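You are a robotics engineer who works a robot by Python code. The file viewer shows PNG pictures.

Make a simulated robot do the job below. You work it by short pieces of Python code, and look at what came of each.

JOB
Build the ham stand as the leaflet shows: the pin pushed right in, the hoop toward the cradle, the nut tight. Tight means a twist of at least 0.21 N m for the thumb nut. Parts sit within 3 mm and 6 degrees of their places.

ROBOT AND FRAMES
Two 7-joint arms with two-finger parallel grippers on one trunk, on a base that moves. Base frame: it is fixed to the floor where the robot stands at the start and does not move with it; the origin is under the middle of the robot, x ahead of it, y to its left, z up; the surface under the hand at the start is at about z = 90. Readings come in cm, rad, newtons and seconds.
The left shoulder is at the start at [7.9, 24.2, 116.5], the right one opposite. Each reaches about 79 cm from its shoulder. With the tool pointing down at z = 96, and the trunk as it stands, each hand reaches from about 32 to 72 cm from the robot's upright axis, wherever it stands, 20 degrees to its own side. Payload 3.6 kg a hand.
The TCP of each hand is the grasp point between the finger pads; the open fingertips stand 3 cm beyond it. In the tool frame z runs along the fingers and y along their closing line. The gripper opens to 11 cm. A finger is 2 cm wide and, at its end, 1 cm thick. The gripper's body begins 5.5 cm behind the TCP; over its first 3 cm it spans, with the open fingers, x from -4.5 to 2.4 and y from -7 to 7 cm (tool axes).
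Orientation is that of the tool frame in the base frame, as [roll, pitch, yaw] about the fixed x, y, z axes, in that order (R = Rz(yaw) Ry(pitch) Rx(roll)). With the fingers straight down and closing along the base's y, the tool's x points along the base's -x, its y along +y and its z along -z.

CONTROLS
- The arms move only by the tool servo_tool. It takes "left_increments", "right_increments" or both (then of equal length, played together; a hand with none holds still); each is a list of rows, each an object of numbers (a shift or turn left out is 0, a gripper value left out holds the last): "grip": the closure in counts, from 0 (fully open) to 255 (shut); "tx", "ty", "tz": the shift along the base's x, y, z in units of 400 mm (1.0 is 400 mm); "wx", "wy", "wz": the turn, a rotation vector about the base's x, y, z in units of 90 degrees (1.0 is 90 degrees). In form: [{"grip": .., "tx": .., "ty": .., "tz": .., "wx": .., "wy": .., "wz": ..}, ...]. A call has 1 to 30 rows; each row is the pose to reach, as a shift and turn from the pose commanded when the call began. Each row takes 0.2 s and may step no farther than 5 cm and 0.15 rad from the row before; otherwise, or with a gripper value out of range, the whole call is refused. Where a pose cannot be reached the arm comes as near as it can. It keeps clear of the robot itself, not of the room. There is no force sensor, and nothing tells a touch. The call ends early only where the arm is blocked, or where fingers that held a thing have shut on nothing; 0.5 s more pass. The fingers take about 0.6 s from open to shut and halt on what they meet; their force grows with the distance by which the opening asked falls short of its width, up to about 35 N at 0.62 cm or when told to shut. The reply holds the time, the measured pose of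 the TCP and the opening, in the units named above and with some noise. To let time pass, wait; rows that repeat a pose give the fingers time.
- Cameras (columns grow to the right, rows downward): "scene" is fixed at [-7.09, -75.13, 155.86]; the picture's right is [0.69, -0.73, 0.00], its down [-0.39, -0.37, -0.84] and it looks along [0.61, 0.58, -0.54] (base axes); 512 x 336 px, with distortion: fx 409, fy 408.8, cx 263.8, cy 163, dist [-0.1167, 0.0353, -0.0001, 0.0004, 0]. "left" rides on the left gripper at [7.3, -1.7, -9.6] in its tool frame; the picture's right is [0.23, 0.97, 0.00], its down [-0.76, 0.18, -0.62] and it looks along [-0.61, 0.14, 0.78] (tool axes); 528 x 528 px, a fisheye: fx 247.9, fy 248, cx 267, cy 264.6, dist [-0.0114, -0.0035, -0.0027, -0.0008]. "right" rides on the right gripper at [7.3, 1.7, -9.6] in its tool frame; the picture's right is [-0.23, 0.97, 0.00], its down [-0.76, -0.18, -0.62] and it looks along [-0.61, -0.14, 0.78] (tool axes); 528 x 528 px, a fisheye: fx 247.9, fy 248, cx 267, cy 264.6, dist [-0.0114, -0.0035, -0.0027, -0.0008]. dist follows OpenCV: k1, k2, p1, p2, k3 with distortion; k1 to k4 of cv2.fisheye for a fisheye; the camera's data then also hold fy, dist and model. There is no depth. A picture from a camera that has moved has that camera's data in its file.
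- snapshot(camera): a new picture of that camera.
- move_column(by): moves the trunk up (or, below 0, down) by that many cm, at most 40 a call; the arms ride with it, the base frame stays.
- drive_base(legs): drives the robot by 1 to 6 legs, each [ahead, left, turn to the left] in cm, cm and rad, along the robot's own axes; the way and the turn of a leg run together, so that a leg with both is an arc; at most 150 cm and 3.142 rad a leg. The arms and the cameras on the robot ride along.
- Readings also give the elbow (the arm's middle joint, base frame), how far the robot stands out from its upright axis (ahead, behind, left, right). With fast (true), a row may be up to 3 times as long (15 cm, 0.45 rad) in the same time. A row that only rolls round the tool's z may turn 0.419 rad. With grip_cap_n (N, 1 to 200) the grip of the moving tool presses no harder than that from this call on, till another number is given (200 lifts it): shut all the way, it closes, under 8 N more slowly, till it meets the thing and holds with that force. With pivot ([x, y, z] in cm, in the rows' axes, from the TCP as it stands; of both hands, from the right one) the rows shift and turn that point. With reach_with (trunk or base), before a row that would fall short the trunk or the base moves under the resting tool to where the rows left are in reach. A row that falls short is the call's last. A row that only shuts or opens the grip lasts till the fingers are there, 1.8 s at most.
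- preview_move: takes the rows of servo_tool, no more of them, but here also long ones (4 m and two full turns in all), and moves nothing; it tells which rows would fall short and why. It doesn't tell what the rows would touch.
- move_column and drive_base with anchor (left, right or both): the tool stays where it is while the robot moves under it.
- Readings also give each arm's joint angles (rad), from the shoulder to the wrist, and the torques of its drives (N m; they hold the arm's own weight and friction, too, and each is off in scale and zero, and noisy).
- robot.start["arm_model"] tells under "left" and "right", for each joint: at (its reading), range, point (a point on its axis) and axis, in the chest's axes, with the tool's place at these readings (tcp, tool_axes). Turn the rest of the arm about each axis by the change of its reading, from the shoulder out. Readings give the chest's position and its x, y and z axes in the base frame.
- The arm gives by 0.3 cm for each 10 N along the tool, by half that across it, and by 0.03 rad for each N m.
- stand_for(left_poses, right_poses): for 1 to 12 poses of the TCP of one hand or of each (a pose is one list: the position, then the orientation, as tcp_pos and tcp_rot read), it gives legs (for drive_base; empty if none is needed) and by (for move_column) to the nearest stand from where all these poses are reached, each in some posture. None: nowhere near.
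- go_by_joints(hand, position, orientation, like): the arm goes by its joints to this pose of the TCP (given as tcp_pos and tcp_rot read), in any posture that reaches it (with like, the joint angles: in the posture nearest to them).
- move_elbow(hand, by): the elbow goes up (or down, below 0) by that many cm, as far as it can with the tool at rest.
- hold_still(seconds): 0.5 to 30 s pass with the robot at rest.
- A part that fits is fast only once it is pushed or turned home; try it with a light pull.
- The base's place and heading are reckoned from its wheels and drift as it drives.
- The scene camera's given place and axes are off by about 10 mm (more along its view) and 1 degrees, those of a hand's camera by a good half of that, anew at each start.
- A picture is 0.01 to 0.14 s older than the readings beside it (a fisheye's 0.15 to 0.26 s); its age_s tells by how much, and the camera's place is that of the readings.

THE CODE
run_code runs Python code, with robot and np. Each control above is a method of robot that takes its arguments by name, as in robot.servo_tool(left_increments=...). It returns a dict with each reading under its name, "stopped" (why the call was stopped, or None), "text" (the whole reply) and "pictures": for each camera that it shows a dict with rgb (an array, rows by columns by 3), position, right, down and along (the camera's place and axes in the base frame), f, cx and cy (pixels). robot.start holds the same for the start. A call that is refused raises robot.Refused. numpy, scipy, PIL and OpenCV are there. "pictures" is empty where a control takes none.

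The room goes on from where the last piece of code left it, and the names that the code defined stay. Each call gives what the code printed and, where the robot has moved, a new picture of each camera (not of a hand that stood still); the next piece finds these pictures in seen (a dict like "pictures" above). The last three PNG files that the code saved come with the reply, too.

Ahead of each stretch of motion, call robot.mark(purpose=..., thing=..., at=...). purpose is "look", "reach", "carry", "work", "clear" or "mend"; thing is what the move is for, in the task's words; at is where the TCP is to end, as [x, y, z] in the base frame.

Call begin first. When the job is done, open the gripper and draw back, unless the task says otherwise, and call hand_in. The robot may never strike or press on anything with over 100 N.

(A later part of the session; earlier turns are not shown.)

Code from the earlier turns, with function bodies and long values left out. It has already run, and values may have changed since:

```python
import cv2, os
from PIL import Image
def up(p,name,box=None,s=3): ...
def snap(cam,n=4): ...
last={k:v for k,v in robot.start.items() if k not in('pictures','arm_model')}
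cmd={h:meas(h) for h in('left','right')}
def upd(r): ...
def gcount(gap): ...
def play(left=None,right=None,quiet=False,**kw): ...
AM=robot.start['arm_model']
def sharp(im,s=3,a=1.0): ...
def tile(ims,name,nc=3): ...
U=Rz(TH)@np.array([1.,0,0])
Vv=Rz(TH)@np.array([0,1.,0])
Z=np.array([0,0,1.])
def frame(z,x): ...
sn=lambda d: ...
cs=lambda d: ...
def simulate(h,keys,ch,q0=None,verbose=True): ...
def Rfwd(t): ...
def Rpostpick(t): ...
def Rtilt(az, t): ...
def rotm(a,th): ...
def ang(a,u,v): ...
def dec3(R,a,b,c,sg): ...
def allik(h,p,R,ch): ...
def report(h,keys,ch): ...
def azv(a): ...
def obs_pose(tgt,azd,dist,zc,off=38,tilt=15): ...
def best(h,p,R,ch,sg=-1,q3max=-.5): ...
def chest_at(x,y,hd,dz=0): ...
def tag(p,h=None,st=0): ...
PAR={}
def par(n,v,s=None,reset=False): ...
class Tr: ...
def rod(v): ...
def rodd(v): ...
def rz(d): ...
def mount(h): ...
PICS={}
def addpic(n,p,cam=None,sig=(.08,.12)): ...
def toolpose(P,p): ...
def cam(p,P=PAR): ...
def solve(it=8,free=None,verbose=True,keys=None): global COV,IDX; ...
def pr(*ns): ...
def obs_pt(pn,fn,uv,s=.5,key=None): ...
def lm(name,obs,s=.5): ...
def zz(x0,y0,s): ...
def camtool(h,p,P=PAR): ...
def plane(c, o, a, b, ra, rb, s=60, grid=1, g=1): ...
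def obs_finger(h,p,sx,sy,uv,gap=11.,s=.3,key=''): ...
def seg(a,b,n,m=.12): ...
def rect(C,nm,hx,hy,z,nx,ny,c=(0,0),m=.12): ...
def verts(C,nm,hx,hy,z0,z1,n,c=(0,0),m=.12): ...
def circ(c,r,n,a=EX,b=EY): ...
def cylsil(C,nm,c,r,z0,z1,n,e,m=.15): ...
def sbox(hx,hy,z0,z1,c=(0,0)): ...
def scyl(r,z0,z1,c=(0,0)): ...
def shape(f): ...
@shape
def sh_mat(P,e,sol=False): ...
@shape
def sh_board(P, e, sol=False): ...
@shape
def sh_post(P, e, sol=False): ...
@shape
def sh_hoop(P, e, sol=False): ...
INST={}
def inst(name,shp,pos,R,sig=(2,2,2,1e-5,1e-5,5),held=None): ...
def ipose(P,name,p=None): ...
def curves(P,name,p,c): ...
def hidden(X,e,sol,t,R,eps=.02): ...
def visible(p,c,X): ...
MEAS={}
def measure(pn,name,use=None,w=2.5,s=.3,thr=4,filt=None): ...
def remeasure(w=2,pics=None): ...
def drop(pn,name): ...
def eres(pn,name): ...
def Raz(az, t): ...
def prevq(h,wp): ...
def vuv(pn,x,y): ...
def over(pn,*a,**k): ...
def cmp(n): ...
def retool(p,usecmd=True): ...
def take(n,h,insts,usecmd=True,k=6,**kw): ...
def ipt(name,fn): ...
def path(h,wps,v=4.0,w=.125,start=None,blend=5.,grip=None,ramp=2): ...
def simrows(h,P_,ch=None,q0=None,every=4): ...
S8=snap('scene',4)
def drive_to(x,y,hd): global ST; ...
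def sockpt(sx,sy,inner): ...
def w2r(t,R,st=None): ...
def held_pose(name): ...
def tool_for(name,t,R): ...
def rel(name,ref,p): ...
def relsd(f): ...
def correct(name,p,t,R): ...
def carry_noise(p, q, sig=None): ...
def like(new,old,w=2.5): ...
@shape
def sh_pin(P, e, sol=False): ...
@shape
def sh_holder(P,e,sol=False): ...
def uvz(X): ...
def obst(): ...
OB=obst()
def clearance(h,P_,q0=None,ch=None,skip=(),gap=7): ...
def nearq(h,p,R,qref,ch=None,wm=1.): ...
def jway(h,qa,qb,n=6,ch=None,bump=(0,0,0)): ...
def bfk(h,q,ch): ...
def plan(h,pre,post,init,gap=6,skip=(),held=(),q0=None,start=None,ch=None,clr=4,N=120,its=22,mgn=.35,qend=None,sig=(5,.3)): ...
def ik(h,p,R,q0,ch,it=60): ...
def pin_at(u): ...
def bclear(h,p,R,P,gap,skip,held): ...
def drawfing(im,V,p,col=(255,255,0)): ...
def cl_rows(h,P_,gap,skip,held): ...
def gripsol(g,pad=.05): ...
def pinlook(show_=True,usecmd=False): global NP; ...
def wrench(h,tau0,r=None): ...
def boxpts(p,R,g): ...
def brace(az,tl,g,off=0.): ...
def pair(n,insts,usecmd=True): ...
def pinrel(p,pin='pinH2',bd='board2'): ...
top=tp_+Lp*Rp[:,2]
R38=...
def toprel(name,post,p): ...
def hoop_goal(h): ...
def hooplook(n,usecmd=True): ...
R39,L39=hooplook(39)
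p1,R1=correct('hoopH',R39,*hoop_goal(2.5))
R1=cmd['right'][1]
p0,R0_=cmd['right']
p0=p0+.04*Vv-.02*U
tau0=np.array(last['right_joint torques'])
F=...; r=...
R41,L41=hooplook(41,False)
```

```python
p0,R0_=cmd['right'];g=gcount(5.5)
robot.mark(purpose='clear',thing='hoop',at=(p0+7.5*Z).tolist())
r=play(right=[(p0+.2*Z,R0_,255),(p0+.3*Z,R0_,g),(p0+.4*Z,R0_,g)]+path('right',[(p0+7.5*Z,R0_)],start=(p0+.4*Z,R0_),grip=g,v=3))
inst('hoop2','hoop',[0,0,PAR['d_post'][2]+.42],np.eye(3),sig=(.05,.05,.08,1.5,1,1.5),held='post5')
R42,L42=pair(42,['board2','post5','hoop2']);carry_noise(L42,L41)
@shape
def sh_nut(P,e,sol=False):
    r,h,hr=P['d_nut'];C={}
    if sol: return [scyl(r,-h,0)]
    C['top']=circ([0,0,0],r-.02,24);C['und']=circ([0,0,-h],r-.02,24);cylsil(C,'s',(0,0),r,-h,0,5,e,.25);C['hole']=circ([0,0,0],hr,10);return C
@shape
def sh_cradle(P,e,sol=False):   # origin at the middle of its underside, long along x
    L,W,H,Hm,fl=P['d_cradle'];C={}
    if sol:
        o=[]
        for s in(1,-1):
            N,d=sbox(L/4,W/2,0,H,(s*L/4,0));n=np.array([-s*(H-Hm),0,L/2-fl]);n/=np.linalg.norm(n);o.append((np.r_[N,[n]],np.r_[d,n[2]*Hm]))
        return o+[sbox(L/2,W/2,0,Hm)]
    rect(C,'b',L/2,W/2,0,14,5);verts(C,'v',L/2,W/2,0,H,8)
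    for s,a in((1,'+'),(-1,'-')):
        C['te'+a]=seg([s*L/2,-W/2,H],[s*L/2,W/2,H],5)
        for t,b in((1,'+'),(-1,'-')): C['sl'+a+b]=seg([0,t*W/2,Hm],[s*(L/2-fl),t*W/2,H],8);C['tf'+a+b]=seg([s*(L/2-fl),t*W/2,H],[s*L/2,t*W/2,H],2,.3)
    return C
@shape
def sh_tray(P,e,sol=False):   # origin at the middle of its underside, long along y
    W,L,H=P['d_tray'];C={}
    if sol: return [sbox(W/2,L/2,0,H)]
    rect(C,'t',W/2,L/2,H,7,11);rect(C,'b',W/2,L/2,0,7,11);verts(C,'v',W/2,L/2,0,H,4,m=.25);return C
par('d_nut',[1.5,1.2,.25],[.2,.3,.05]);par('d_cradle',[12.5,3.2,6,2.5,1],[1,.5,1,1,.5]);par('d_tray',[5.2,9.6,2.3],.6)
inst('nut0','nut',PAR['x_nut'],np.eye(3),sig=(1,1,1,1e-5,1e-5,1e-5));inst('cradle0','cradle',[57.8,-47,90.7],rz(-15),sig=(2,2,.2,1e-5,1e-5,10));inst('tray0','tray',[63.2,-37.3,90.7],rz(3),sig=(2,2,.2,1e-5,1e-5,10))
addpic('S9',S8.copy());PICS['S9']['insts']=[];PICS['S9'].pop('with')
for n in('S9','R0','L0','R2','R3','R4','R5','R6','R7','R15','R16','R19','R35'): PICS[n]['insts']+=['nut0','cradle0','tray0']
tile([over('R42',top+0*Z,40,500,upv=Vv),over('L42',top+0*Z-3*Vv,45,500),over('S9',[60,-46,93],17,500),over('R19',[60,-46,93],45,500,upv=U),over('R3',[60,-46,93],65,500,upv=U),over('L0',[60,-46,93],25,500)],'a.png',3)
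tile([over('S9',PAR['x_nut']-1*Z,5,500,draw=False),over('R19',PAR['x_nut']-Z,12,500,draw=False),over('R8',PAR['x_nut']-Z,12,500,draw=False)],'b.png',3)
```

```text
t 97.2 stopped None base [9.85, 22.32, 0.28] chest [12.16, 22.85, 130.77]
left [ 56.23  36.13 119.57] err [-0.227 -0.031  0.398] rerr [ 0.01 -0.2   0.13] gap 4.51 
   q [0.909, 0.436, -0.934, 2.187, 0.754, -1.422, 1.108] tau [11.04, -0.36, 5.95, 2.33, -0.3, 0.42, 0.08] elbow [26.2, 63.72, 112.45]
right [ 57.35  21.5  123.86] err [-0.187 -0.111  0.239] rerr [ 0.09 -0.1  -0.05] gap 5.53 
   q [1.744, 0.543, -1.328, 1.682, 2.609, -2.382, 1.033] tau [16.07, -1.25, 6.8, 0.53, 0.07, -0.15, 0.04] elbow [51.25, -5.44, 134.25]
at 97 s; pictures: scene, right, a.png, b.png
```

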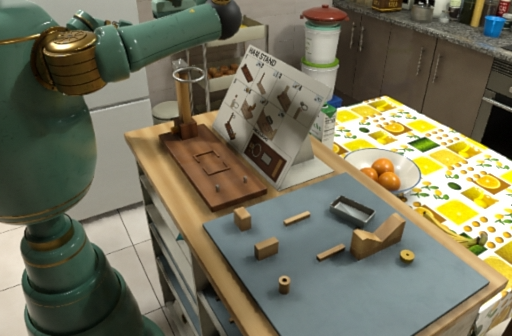

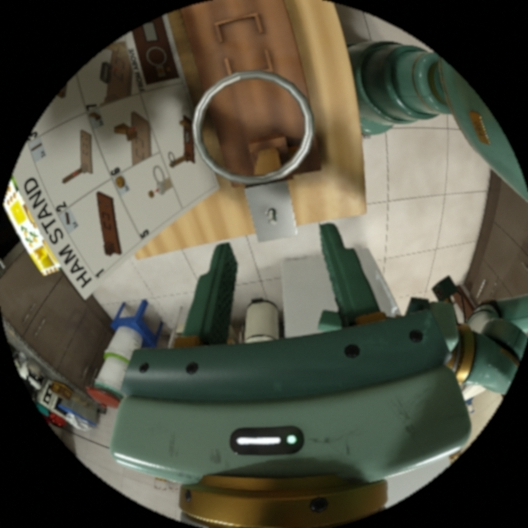

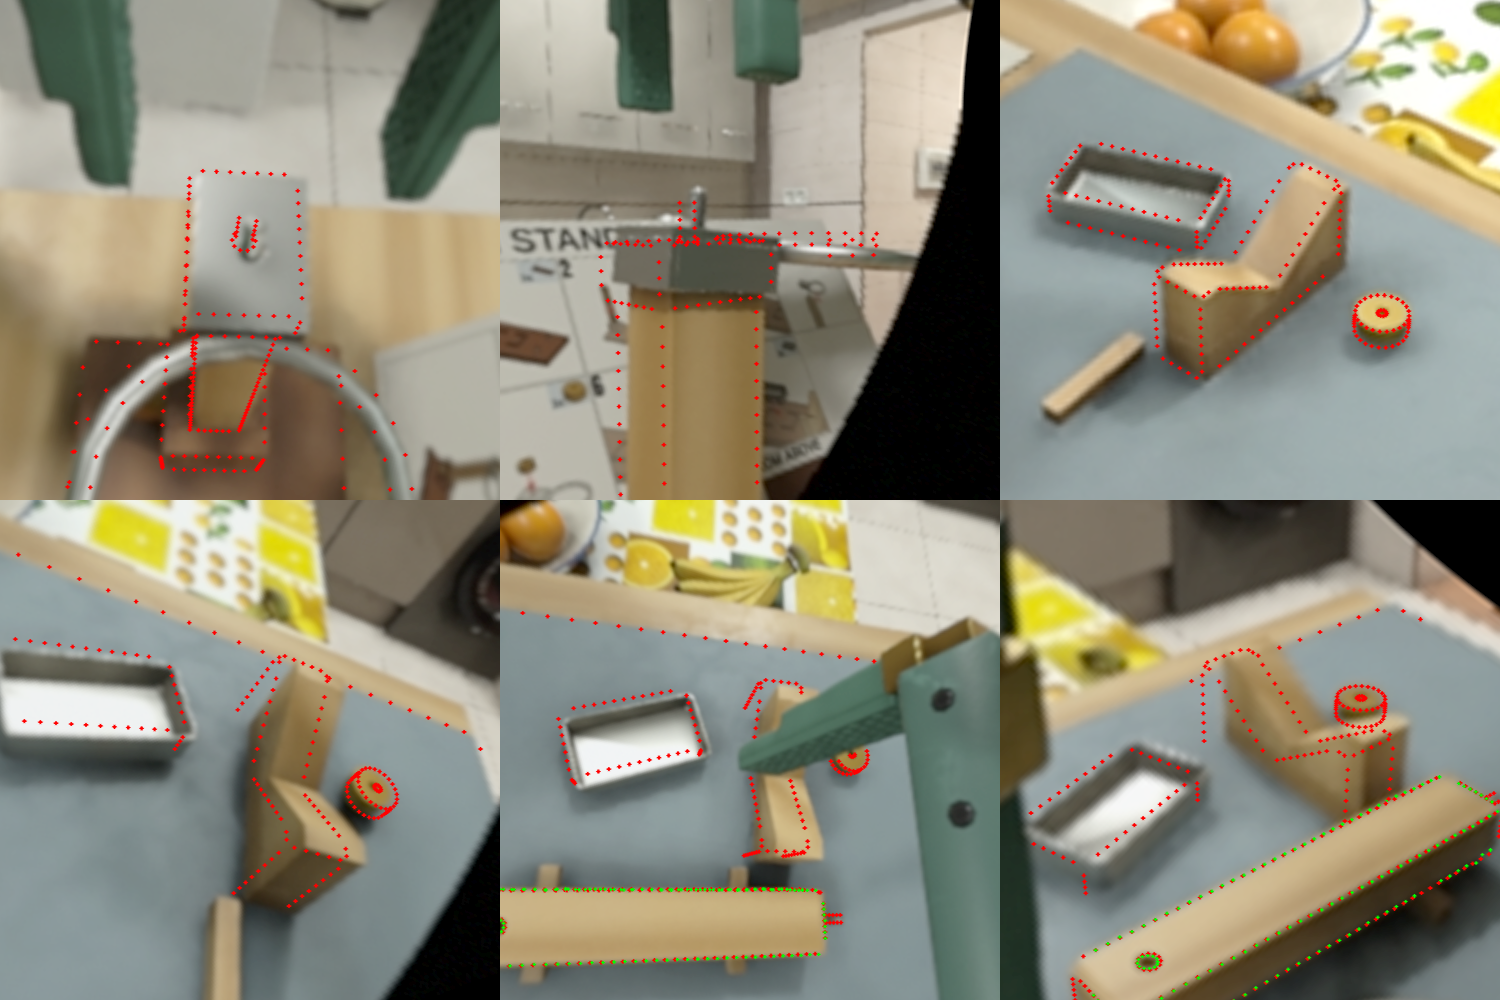

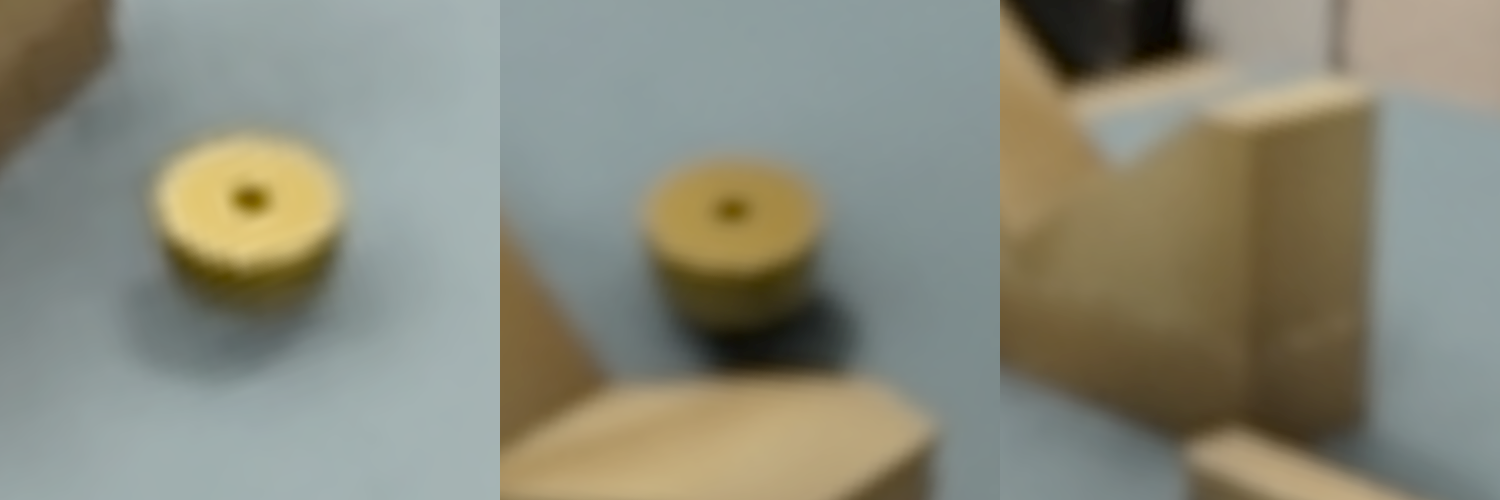

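```python
inst('post6','post',[0,0,0],np.eye(3),sig=(.05,.05,.03,1,1,1),held='board2');PAR['p_post6'][:]=PAR['p_post5']+[0,0,0,.6,0,0]
inst('hoop2','hoop',[0,0,PAR['d_post'][2]+.55],np.eye(3),sig=(.1,.1,.15,6,1.5,2),held='post6');PAR['p_hoop2'][3]=4
for p in(R42,L42): p['insts']=['board2','post6','hoop2']
measure('R42','hoop2','t|r',w=3);measure('R42','board2','tx|sty-',w=2.5);measure('L42','post6','v|s',w=2.5);measure('L42','hoop2',r'v|by\+|bx-',w=2.5)
PAR['p_cradle0'][:2]+=[-.2,-1.0];PAR['p_tray0'][:2]+=[-.7,-.2]
PS=('S9','R0','L0','R2','R3','R5','R19')
for w in(4,2.5,1.5):
    for n in PS:
        measure(n,'cradle0','v|te|sl|b',w=w,s=.4);measure(n,'tray0','t',w=min(w,3),s=.5)
    for n in('R4','R6','R7'): 
        if w<4: measure(n,'tray0','t',w=w,s=.5)
    for n in('S9','R15','R16','R19','R2'): measure(n,'nut0','top',w=2,s=.4)
    remeasure(min(w,2),['R42','L42']);solve(6)
pr('p_hoop2','p_post6','p_cradle0','d_cradle','p_tray0','d_tray','p_nut0','d_nut')
tile([over('R42',top+0*Z,40,500,upv=Vv),over('L42',top+0*Z-3*Vv,45,500),over('S9',[60,-46,93],17,500),over('R19',[60,-44,93],45,500,upv=U),over('R5',[60,-42,93],65,500,upv=U),over('L0',[60,-46,93],25,500)],'a.png',3)
nut=PAR['p_nut0'][:3]
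for st in[(4,3,28,14),(4,2,30,14),(4.5,4,30,14)]:
    ch=chest_at(*st);print(st)
    for nm,p,R in[('nut',nut+2*Z,Rtilt(-25,0)),('nuton',top+5*Z,Rtilt(105,0)),('cradle',[57.5,-48,96],Rtilt(165,0)),('cradleon',[48.5,-9.7,99],Rtilt(165,0)),('tray',[62.5,-37.5,94],Rtilt(-87,0)),('trayon',[52,3,96],Rtilt(-105,0))]: print('  ',nm,best('right',p,R,ch))
```

```text
its 6 step 0.0641
its 6 step 0.0266
its 5 step 0.0011
p_hoop2 [ 0.008 -0.093 23.551  5.138 -0.16  -0.213] +- [0.068 0.054 0.075 0.368 0.559 0.508]
p_post6 [0.002 0.006 0.005 1.023 0.242 0.245] +- [0.048 0.047 0.03  0.217 0.254 0.495]
p_cradle0 [ 57.103 -47.785  91.211   0.      0.     -1.472] +- [0.053 0.052 0.074 0.    0.    0.137]
d_cradle [12.265  3.157  6.146  2.757  1.166] +- [0.031 0.017 0.065 0.07  0.058]
p_tray0 [ 62.381 -37.606  90.73    0.      0.      1.338] +- [0.054 0.052 0.19  0.    0.    0.199]
d_tray [5.174 9.651 2.568] +- [0.022 0.028 0.196]
p_nut0 [ 58.097 -54.815  92.877   0.      0.      0.   ] +- [0.089 0.076 0.085 0.    0.    0.   ]
d_nut [1.492 1.2   0.25 ] +- [0.02 0.3  0.05]
(4, 3, 28, 14)
   nut (np.float64(0.20970493926704048), array([ 0.556,  1.549, -1.287,  0.831,  2.479, -1.175, -2.792]), np.float64(57.2592404423742))
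   nuton (np.float64(0.327430069613758), array([ 1.573,  0.198, -1.142,  1.106,  2.279, -2.466, -2.675]), np.float64(54.13535815559129))
   cradle (np.float64(0.700231223216349), array([ 1.29 ,  1.684, -1.865,  1.248,  2.159, -1.16 ,  0.544]), np.float64(52.12068789181401))
   cradleon (np.float64(0.31502785956843793), array([ 0.81 ,  1.251, -1.108,  2.198,  1.721, -1.742,  2.199]), np.float64(32.52587546655154))
   tray (np.float64(0.9428020560057022), array([ 0.214,  1.431, -0.571,  1.3  ,  1.92 , -1.338, -0.972]), np.float64(51.31978327485988))
   trayon (np.float64(0.6753060175927756), array([ 1.385,  0.824, -1.762,  1.838,  1.735, -1.499,  0.689]), np.float64(41.076189613521294))
(4, 2, 30, 14)
   nut (np.float64(0.21087861841517697), array([ 1.118,  1.61 , -1.905,  0.906,  2.5  , -1.117, -2.791]), np.float64(56.50495498893796))
   nuton (np.float64(0.35684006026565473), array([ 1.566,  0.221, -1.132,  1.117,  2.284, -2.479, -2.645]), np.float64(53.990060079671196))
   cradle (np.float64(0.6818466325684596), array([ 1.108,  1.729, -1.745,  1.297,  2.18 , -1.097,  0.54 ]), np.float64(51.35896555506171))
   cradleon (np.float64(0.29545108729859537), array([ 0.728,  1.263, -1.026,  2.218,  1.716, -1.756,  2.233]), np.float64(32.0288971564245))
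   tray (np.float64(0.880860443392113), array([ 0.308,  1.519, -0.792,  1.346,  1.981, -1.208, -0.987]), np.float64(50.574954995449))
   trayon (np.float64(0.661385396567558), array([ 1.371,  0.846, -1.746,  1.852,  1.729, -1.508,  0.718]), np.float64(40.768687407961146))
(4.5, 4, 30, 14)
   nut (np.float64(0.09095503713322461), array([ 0.135,  1.583, -1.021,  0.8  ,  2.653, -1.125, -2.911]), np.float64(57.54499669930462))
   nuton (np.float64(0.37922431030132575), array([ 1.584,  0.31 , -1.194,  1.239,  2.337, -2.433, -2.623]), np.float64(52.24766422762381))
   cradle (np.float64(0.6481560716272834), array([ 1.207,  1.737, -1.847,  1.239,  2.214, -1.111,  0.468]), np.float64(52.24649443515162))
   cradleon (np.float64(0.2631587863921232), array([ 0.446,  1.29 , -0.74 ,  2.25 ,  1.71 , -1.785,  2.192]), np.float64(31.202613527285344))
   tray (np.float64(0.8187386873253444), array([ 0.755,  1.556, -1.305,  1.319,  2.044, -1.147, -1.076]), np.float64(51.017437319685165))
   trayon (np.float64(0.6022476260454783), array([ 1.315,  0.914, -1.689,  1.911,  1.706, -1.54 ,  0.719]), np.float64(39.440318341062635))
at 97 s; pictures: a.png
```

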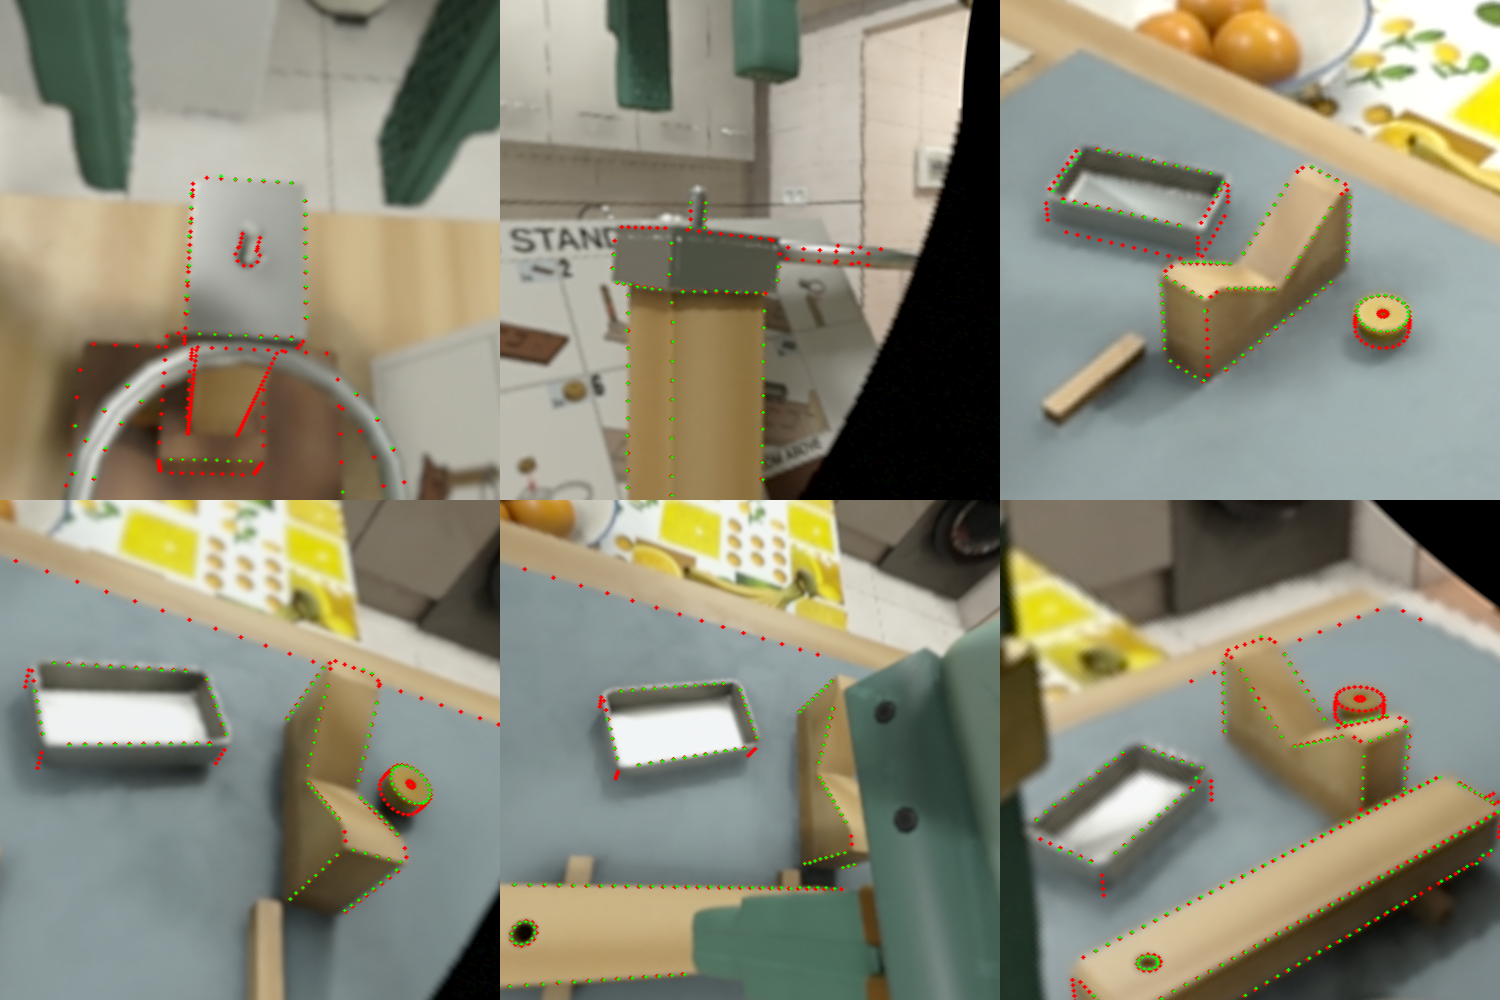

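```python
robot.mark(purpose='reach',thing='thumb nut',at=(nut+2*Z).tolist())
drive_to(4,2.5,29)
R43,L43=pair(43,['board2','post6','hoop2'],False)
tile([over('R43',[55,8,100],80,750,upv=Vv),over('L43',top+0*Z-3*Vv,55,750)],'a.png',2)
```

```text
[-13.023 -16.102   0.   ] t: 99.3
left_tcp_pos: [45.94, 26.09, 119.49]
left_tcp_rot: [3.14, 1.19, 3.022]
left_finger_gap: 4.51
left_joint angles: [0.909, 0.436, -0.934, 2.187, 0.754, -1.422, 1.108]
left_joint torques: [11.31, -0.12, 5.98, 2.34, -0.27, 0.55, 0.0]
left_elbow: [10.8, 46.32, 112.46]
right_tcp_pos: [50.21, 12.09, 123.82]
right_tcp_rot: [3.135, -0.012, -1.6]
right_finger_gap: 5.53
right_joint angles: [1.742, 0.545, -1.328, 1.684, 2.608, -2.381, 1.033]
right_joint torques: [16.55, -0.9, 6.82, 0.5, 0.13, -0.18, 0.09]
right_elbow: [50.55, -15.77, 134.3]
trunk travel left (down, up): [-42.0, 34.3]
robot x, y, heading: [3.7, 2.1, 0.502]
stands out: [52.8, 31.1, 42.5, 44.8]
chest position: [5.72, 3.38, 130.63]
chest axes: [[0.8743, 0.4814, -0.0625], [-0.4824, 0.8759, -0.0008], [0.0544, 0.0308, 0.998]]
t 99.3 stopped None base [3.7, 2.1, 0.502] chest [5.72, 3.38, 130.63]
left [ 45.94  26.09 119.49] err [-0.176  0.226  0.318] rerr [ 0.01 -0.18  0.31] gap 4.51 
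   q [0.909, 0.436, -0.934, 2.187, 0.754, -1.422, 1.108] tau [11.31, -0.12, 5.98, 2.34, -0.27, 0.55, 0.0] elbow [10.8, 46.32, 112.46]
right [ 50.21  12.09 123.82] err [-0.163  0.182  0.199] rerr [0.18 0.09 0.17] gap 5.53 
   q [1.742, 0.545, -1.328, 1.684, 2.608, -2.381, 1.033] tau [16.55, -0.9, 6.82, 0.5, 0.13, -0.18, 0.09] elbow [50.55, -15.77, 134.3]
at 99 s; pictures: scene, right, left, a.png
```

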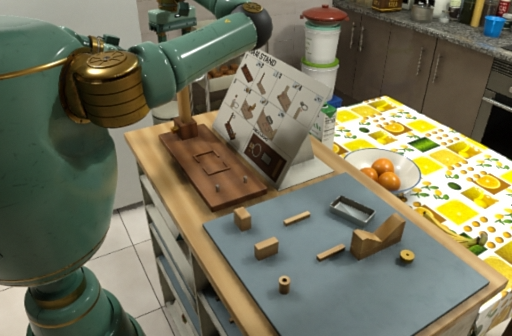

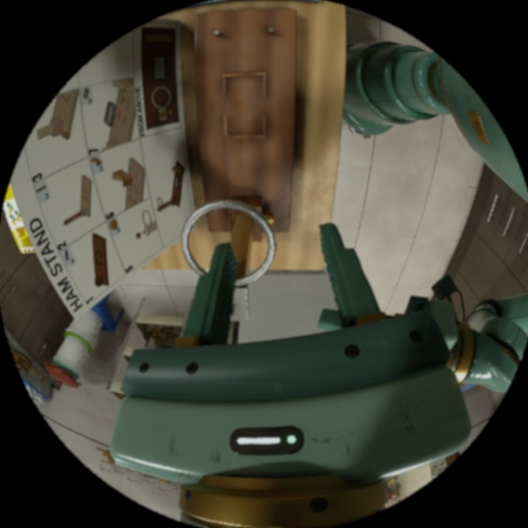

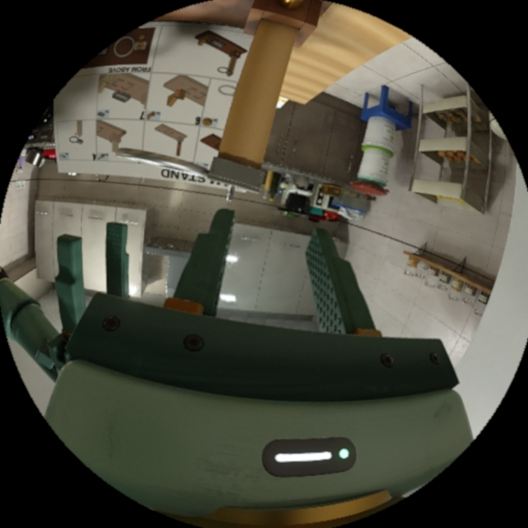

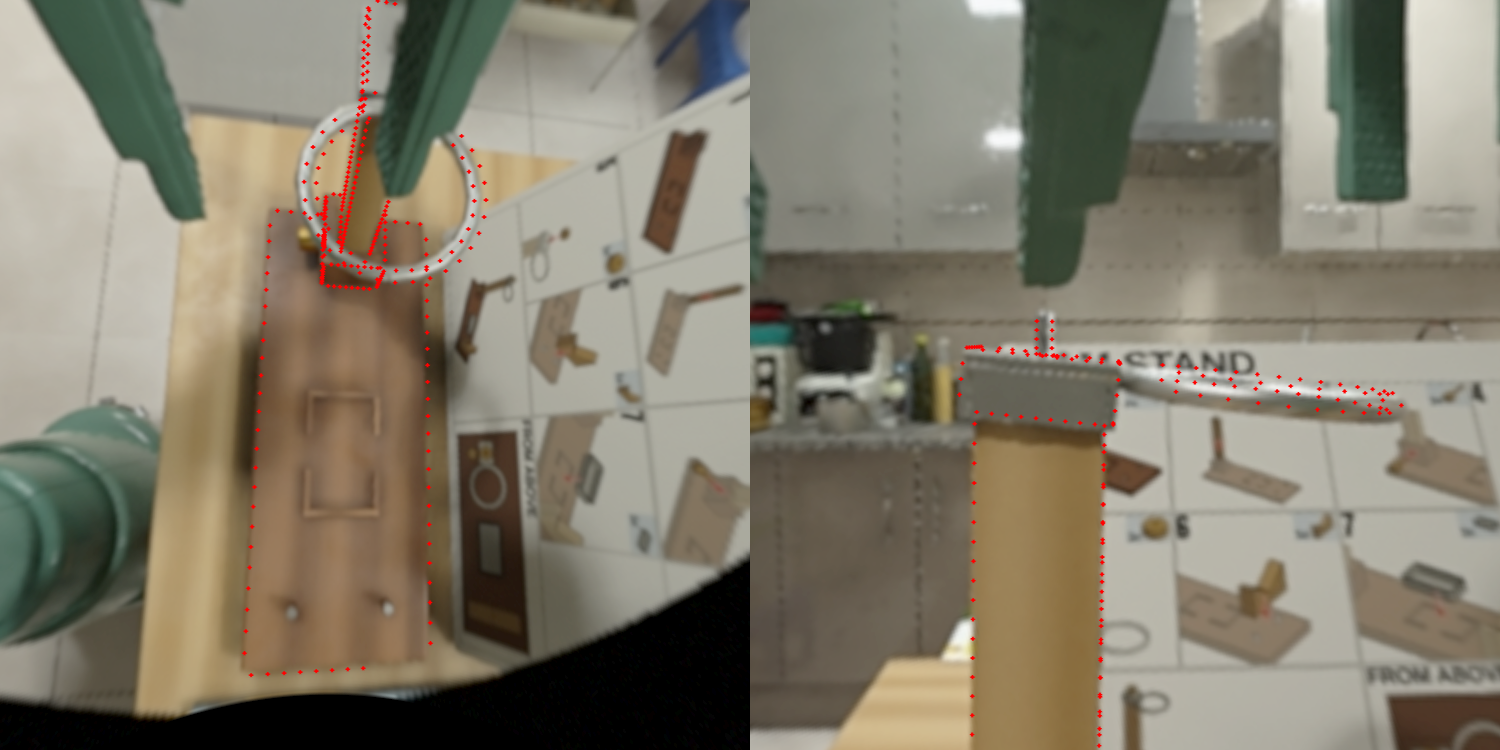

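```python
import inspect
print([k for k in MEAS if k[0][1:] in('40','41','42')],[ (k,MEAS[k]['use']) for k in MEAS if k[0][1:] in('41','42')])
print(PICS['R43']['insts'],PICS['L43']['insts'])
print({k:(v['shape'],v['held']) for k,v in INST.items()})
print([(k,MEAS[k]['use']) for k in MEAS if k[1] in('nut0','cradle0','tray0')])
pr('d_nut','p_nut0','d_cradle','p_cradle0','d_tray','p_tray0','d_board','d_cap','d_stud')
tile([up(PICS['R43']['rgb'],2) if False else cv2.resize(PICS[n]['rgb'],None,fx=1.8,fy=1.8,interpolation=cv2.INTER_CUBIC) for n in('R43','L43')],'a.png',2)
s=snap('scene',6);Image.fromarray(cv2.resize(s['rgb'],None,fx=3,fy=3,interpolation=cv2.INTER_CUBIC)).save('b.png')
```

```text
[('R40', 'post5'), ('R40', 'board2'), ('R40', 'hoopH'), ('L40', 'post5'), ('L40', 'hoopH'), ('R41', 'post5'), ('R41', 'board2'), ('R41', 'hoopH'), ('L41', 'post5'), ('L41', 'hoopH'), ('R42', 'hoop2'), ('R42', 'board2'), ('L42', 'post6'), ('L42', 'hoop2')] [(('R41', 'post5'), 'v.-'), (('R41', 'board2'), 'st|tx'), (('R41', 'hoopH'), 'ty|h|r'), (('L41', 'post5'), 'v|s|tx-|ty\\+'), (('L41', 'hoopH'), 'v|by\\+|bx-'), (('R42', 'hoop2'), 't|r'), (('R42', 'board2'), 'tx|sty-'), (('L42', 'post6'), 'v|s'), (('L42', 'hoop2'), 'v|by\\+|bx-')]
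['board2', 'post6', 'hoop2'] ['board2', 'post6', 'hoop2']
{'mat': ('mat', None), 'board': ('board', None), 'post0': ('post', None), 'hoop0': ('hoop', None), 'postH': ('post', 'tool'), 'post1': ('post', None), 'pin0': ('pin', None), 'holder': ('holder', None), 'pinH': ('pin', 'tool'), 'post2': ('post', 'board'), 'board1': ('board', None), 'post3': ('post', 'board1'), 'board2': ('board', None), 'post4': ('post', 'board2'), 'pinH2': ('pin', 'tool'), 'hoopH': ('hoop', 'tool'), 'post5': ('post', 'board2'), 'hoop2': ('hoop', 'post6'), 'nut0': ('nut', None), 'cradle0': ('cradle', None), 'tray0': ('tray', None), 'post6': ('post', 'board2')}
[(('S9', 'cradle0'), 'v|te|sl|b'), (('S9', 'tray0'), 't'), (('R0', 'cradle0'), 'v|te|sl|b'), (('R0', 'tray0'), 't'), (('L0', 'cradle0'), 'v|te|sl|b'), (('L0', 'tray0'), 't'), (('R2', 'cradle0'), 'v|te|sl|b'), (('R2', 'tray0'), 't'), (('R3', 'cradle0'), 'v|te|sl|b'), (('R3', 'tray0'), 't'), (('R5', 'cradle0'), 'v|te|sl|b'), (('R5', 'tray0'), 't'), (('R19', 'cradle0'), 'v|te|sl|b'), (('R19', 'tray0'), 't'), (('S9', 'nut0'), 'top'), (('R15', 'nut0'), 'top'), (('R16', 'nut0'), 'top'), (('R19', 'nut0'), 'top'), (('R2', 'nut0'), 'top'), (('R4', 'tray0'), 't'), (('R6', 'tray0'), 't'), (('R7', 'tray0'), 't')]
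d_nut [1.492 1.2   0.25 ] +- [0.02 0.3  0.05]
p_nut0 [ 58.097 -54.815  92.877   0.      0.      0.   ] +- [0.089 0.076 0.085 0.    0.    0.   ]
d_cradle [12.265  3.157  6.146  2.757  1.166] +- [0.031 0.017 0.065 0.07  0.058]
p_cradle0 [ 57.103 -47.785  91.211   0.      0.     -1.472] +- [0.053 0.052 0.074 0.    0.    0.137]
d_tray [5.174 9.651 2.568] +- [0.022 0.028 0.196]
p_tray0 [ 62.381 -37.606  90.73    0.      0.      1.338] +- [0.054 0.052 0.19  0.    0.    0.199]
d_board [15.76  37.325  4.118  1.8  ] +- [0.026 0.052 0.068 1.   ]
d_cap [3.341 4.688 1.883 0.346] +- [0.01  0.01  0.016 0.004]
d_stud [0.247 2.05 ] +- [0.005 0.1  ]
at 99 s; pictures: a.png, b.png
```

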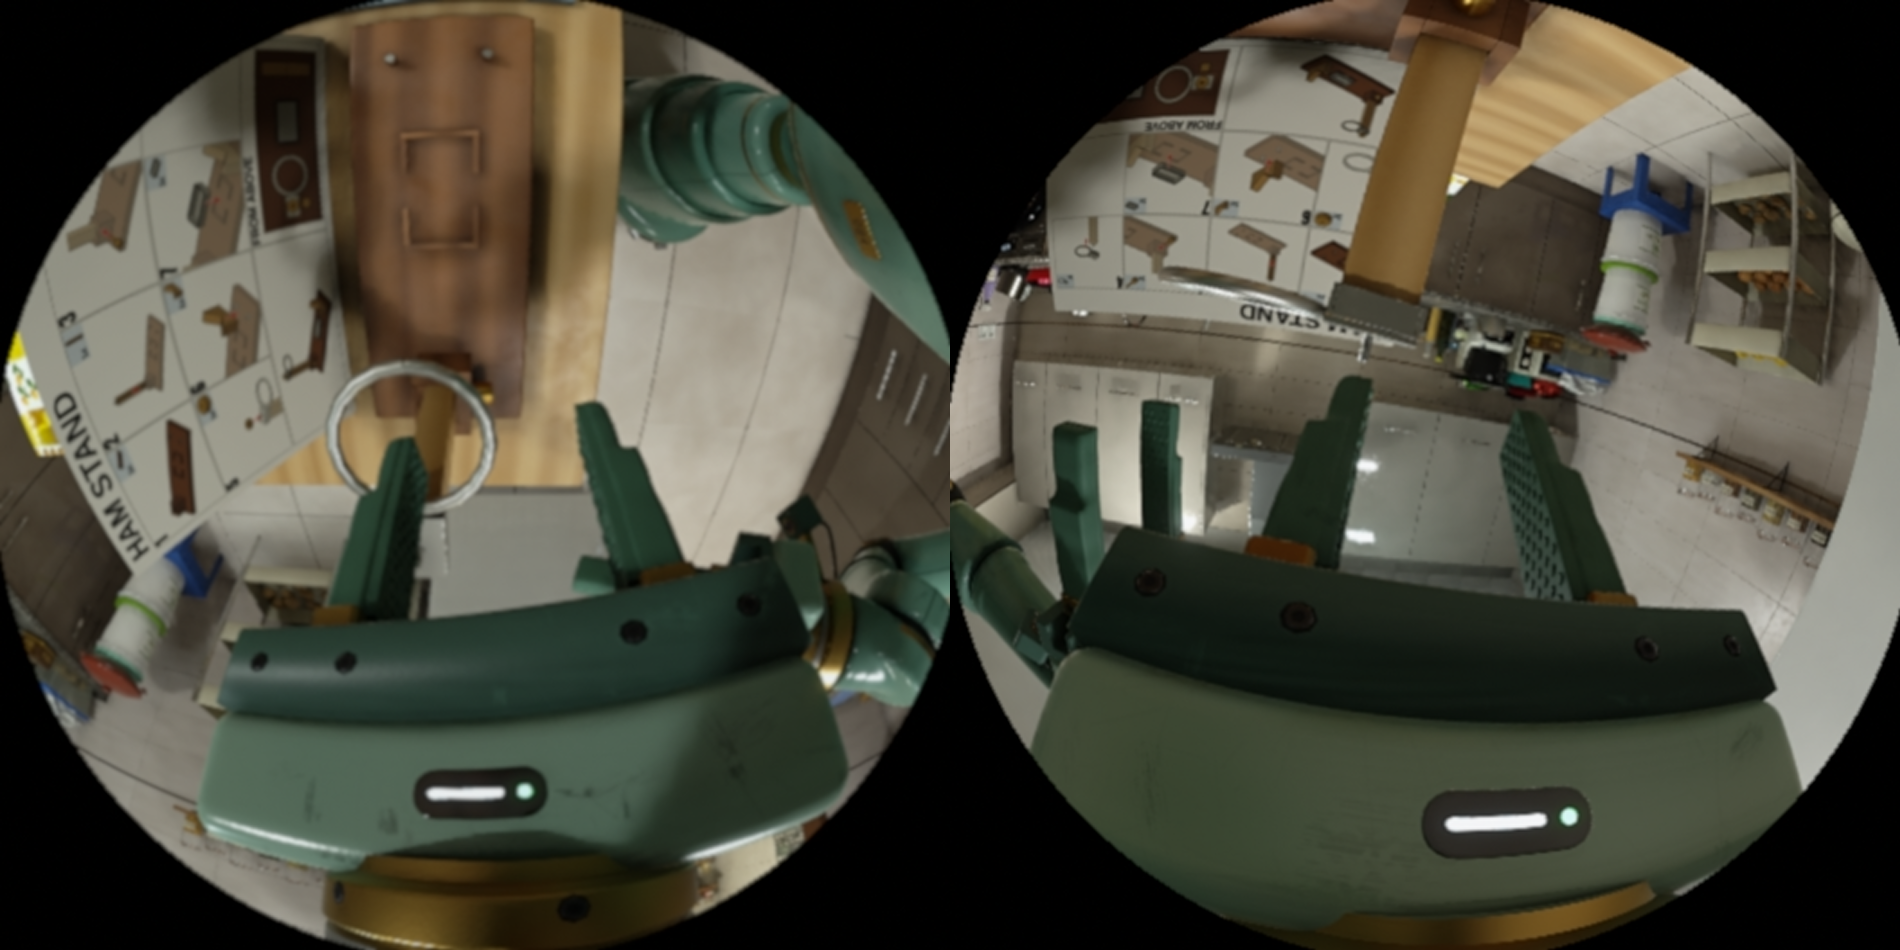

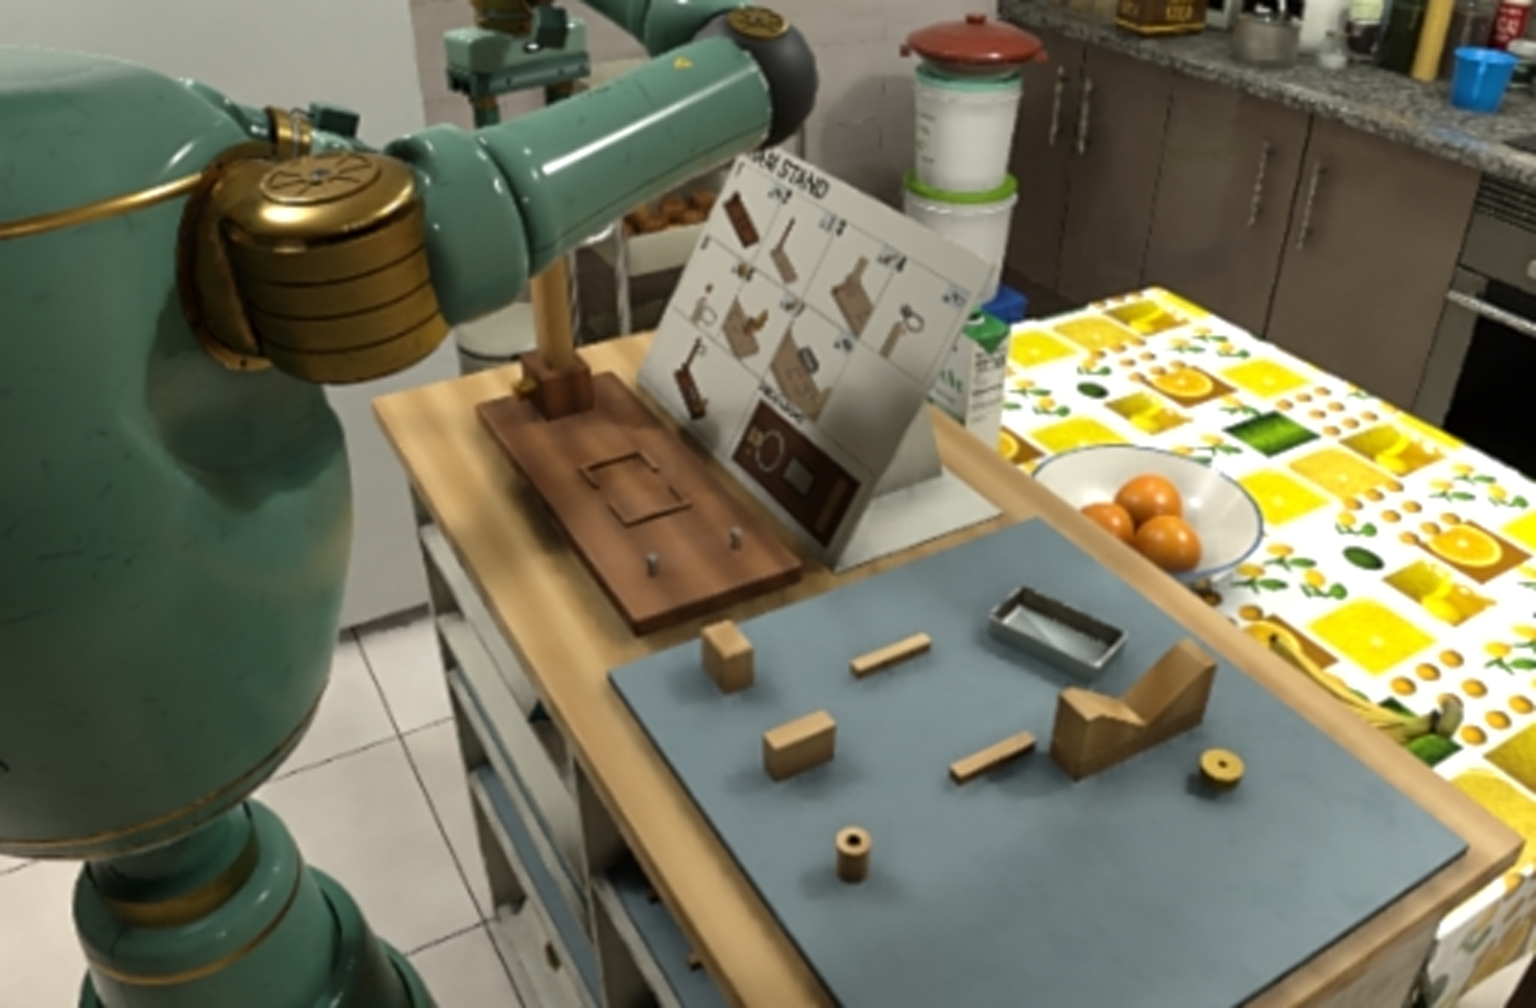

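```python
a,Q=ipose(PAR,'board2')
for n in('x_dowel1','x_dowel2'):
    a0,Q0=ipose(PAR,'board');print(n,Q0.T@(PAR[n]-a0))
measure('R43','board2','tx|ty|sty-',w=3);measure('R43','hoop2','r',w=3)
measure('L43','post6','v|s',w=3);measure('L43','hoop2','v|by\\+|bx-',w=3)
solve();remeasure(2,['R43','L43']);solve();pr('st2','p_board2','p_post6','p_hoop2')
for k in MEAS:
    if k[0][1:]=='43':eres(*k)
a,Q=ipose(PAR,'board2')
tile([over('R43',a+Q@[0,-19,0],32,800,upv=Vv),over('R43',a+Q@[0,-32,1],25,800,upv=Vv),over('L43',top+[0,0,1],40,800)],'a.png',3)
```

```text
x_dowel1 [ -4.094 -32.606   1.987]
x_dowel2 [  3.847 -32.564   1.95 ]
its 8 step 0.0126
its 7 step 0.0027
st2 [-0.276 -0.191 -0.1   -0.112  0.198 -0.387] +- [0.151 0.267 0.029 0.049 0.046 0.286]
p_board2 [57.211 21.38  92.17   0.     0.    -0.164] +- [0.106 0.077 0.019 0.    0.    0.174]
p_post6 [0.004 0.019 0.004 0.952 0.214 0.158] +- [0.048 0.045 0.029 0.151 0.198 0.396]
p_hoop2 [ 0.021 -0.103 23.533  4.987 -0.351 -0.153] +- [0.034 0.022 0.061 0.304 0.475 0.423]
R43 board2 tx-:-0.21(24) tx+:0.25(16) ty-:-0.14(9) ty+:0.12(7) sty-:-0.16(4)
R43 hoop2 ro:-0.02(18) ri:0.12(17)
L43 post6 v--:-0.01(28) v-+:0.02(25) v+-:-0.01(26) sa:1.28(4) sb:-0.20(4)
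L43 hoop2 bx-:0.07(9) v--:-0.02(3) v-+:-0.64(1)
at 99 s; pictures: none, as the robot has not moved
```

```python
import os
print(os.getcwd(),os.path.getsize('a.png'))
tile([over('R43',a+Q@[0,-19,0],26,700,upv=Vv),over('R43',a+Q@[0,-32,1],20,700,upv=Vv)],'a.png',2)
tile([over('L43',top+[0,0,1],40,700)],'b.png',1)
```

```text
/workdir/runs/start0 905903
at 99 s; pictures: a.png, b.png
```

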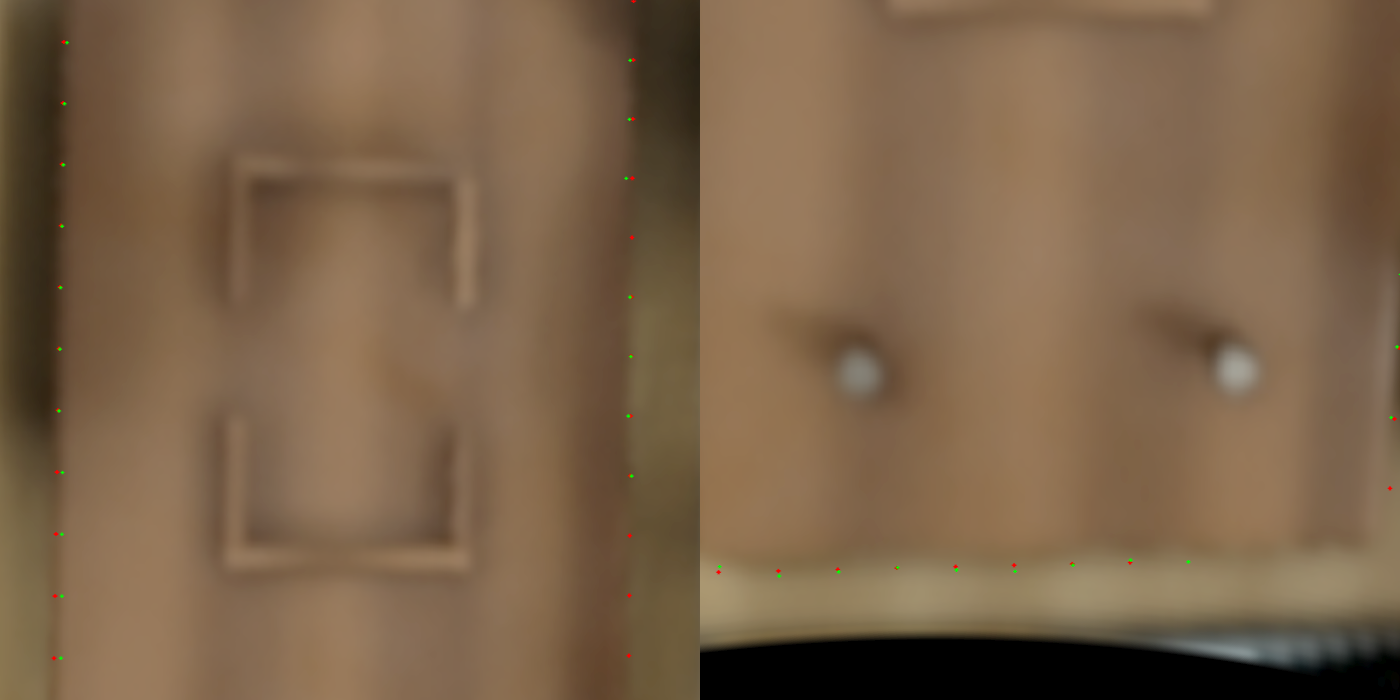

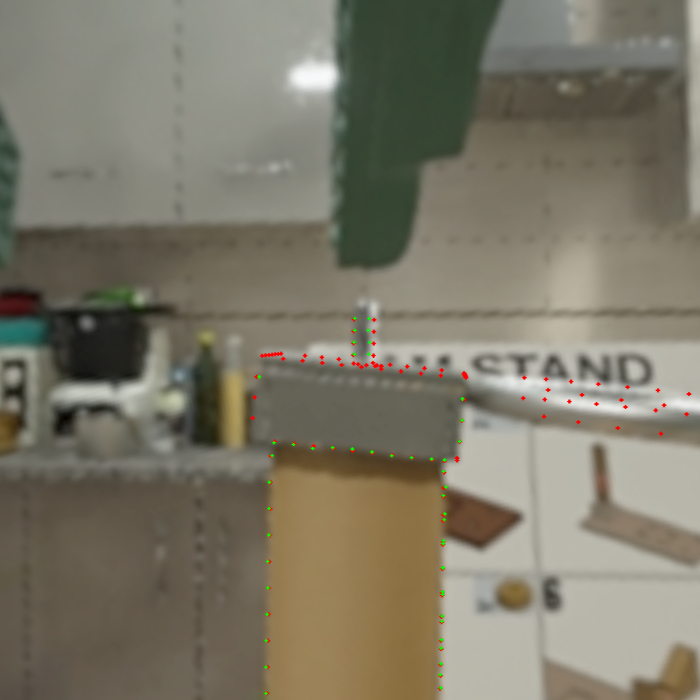

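```python
print(OB)
nt,_=w2r(PAR['p_nut0'][:3],np.eye(3));print(nt)
sock=PAR['p_board2'][:3].copy()
def uvz(u,v,z): return np.r_[(sock+u*U+v*Vv)[:2],z]
def touv(p): d=np.array(p)-sock;return np.array([d@U,d@Vv,p[2]])
for az in(-25,-40,-60):
    Rn=Rtilt(az,0)
    wps=[(uvz(-1,-35,119),Rtilt((az-92)/2,0)),(nt+[0,0,15]+3*Vv,Rn),(nt+[0,0,5.5],Rn)]
    rows=path('right',wps,v=4.5,blend=10,grip=gcount(5))
    print(az);simrows('right',rows,every=5)
```

```text
{'table': (array([-17., -93.,  80.]), array([35. , 12. , 90.6])), 'board': (array([ -8. , -37.4,  80. ]), array([ 8. ,  4.2, 92.1])), 'post': (array([-1.3, -2. , 80. ]), array([  1.3,   2. , 117. ])), 'socket': (array([-2.7, -3.4, 80. ]), array([ 2.7,  3.4, 97. ])), 'pin': (array([ -7.3  , -67.609,  80.   ]), array([ -5.3  , -65.609,  94.2  ])), 'hoop': (array([ -8.846, -57.157,  80.   ]), array([  0.154, -43.157,  95.5  ])), 'cradle': (array([ 10.455, -68.118,  80.   ]), array([ 24.455, -64.118,  97.   ])), 'tray': (array([ 16.701, -59.917,  80.   ]), array([ 24.701, -49.917,  93.   ])), 'pinhead': (array([-4.8, -1.1, 92. ]), array([-2. ,  1.1, 96. ]))}
[ 58.773 -54.225  93.051]
-25
   4 [ 1.51  1.09 -1.11  2.18  2.67 -2.43  0.6 ] elbow [ 47. -32. 130.] wrist [ 48.  -5. 139.]
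   9 [ 1.18  1.8  -1.05  2.16  2.32 -1.92 -0.79] elbow [ 31. -46. 134.] wrist [ 51. -25. 134.]
   14 [ 1.31  1.86 -1.42  1.53  2.19 -1.7  -1.92] elbow [ 29. -47. 133.] wrist [ 57. -45. 129.]
   19 [ 1.26  1.64 -1.82  0.95  2.35 -1.29 -2.64] elbow [ 34. -44. 130.] wrist [ 59. -54. 118.]
  rows 20 err 0.001 margin 0.19 maxdq 0.33
-40
   4 [ 1.54  1.1  -1.14  2.18  2.66 -2.41  0.68] elbow [ 46. -32. 130.] wrist [ 48.  -5. 139.]
   9 [ 1.23  1.79 -1.1   2.16  2.32 -1.94 -0.61] elbow [ 31. -46. 133.] wrist [ 51. -25. 134.]
   14 [ 1.35  1.86 -1.44  1.52  2.18 -1.72 -1.67] elbow [ 29. -47. 133.] wrist [ 57. -45. 129.]
   19 [ 1.3   1.64 -1.86  0.95  2.34 -1.29 -2.37] elbow [ 34. -44. 130.] wrist [ 59. -54. 118.]
  rows 20 err 0.001 margin 0.20 maxdq 0.30
-60
   4 [ 1.57  1.1  -1.17  2.18  2.64 -2.38  0.77] elbow [ 46. -32. 131.] wrist [ 48.  -5. 139.]
   9 [ 1.3   1.78 -1.15  2.16  2.32 -1.97 -0.36] elbow [ 31. -46. 133.] wrist [ 51. -25. 134.]
   14 [ 1.41  1.86 -1.48  1.52  2.18 -1.74 -1.34] elbow [ 29. -47. 132.] wrist [ 57. -45. 129.]
   19 [ 1.35  1.64 -1.9   0.95  2.34 -1.3  -2.02] elbow [ 34. -44. 130.] wrist [ 59. -54. 118.]
  rows 20 err 0.001 margin 0.22 maxdq 0.27
at 99 s; pictures: none, as the robot has not moved
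```

```python
def fromuv(u,v,z): return np.r_[(sock+u*U+v*Vv)[:2],z]
def uvz(X):
    X=np.array(X,float);d=X-sock;return np.stack([d@U,d@Vv,X[...,2]],-1)
OB['ring']=(np.array([-4.5,-11.6,113.]),np.array([4.5,2.5,116.]))
Rn=Rtilt(-32,0)
wps=[(fromuv(3,-30,120),Rtilt(-66,0)),(nt+[0,0,14]+2*Vv-.6*U,Rn),(nt+[0,0,5.5],Rn)]
rows=path('right',wps,v=4.5,blend=12,grip=gcount(5))
q=simrows('right',rows,every=3);cl_rows('right',rows,5,(),())
print(prevq('right',rows+[(nt+[0,0,1.5],Rn,None)]))
print(np.array(AM['right']['range']))
```

```text
2 [ 1.64  0.82 -1.23  1.91  2.63 -2.44  0.82] elbow [ 50. -24. 132.] wrist [ 51.   3. 141.]
   5 [ 1.37  1.22 -0.99  2.09  2.61 -2.45  0.31] elbow [ 44. -36. 129.] wrist [ 53. -10. 138.]
   8 [ 1.05  1.64 -0.87  2.05  2.34 -2.03 -0.57] elbow [ 35. -44. 132.] wrist [ 54. -22. 135.]
   11 [ 1.08  1.86 -1.15  1.82  2.21 -1.71 -1.34] elbow [ 30. -46. 135.] wrist [ 56. -35. 131.]
   14 [ 1.15  1.84 -1.37  1.39  2.22 -1.59 -2.01] elbow [ 30. -46. 134.] wrist [ 58. -48. 127.]
   17 [ 1.13  1.67 -1.65  1.    2.33 -1.32 -2.47] elbow [ 34. -44. 130.] wrist [ 59. -54. 119.]
   18 [ 1.11  1.64 -1.69  0.95  2.37 -1.28 -2.53] elbow [ 35. -44. 130.] wrist [ 59. -54. 118.]
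  rows 19 err 0.001 margin 0.22 maxdq 0.31
[ 4.1  4.3  6.5  9.8 12.7 14.9 14.2 12.3 11.  11.2 12.5 13.3 10.8  9.3  8.   6.1  2.7  0.8  1. ]
every row is in reach
[[-1.152  2.967]
 [-0.401  2.566]
 [-2.566  2.566]
 [ 0.035  2.513]
 [-2.862  2.862]
 [-2.862  2.862]
 [-3.002  3.002]]
at 99 s; pictures: scene
```

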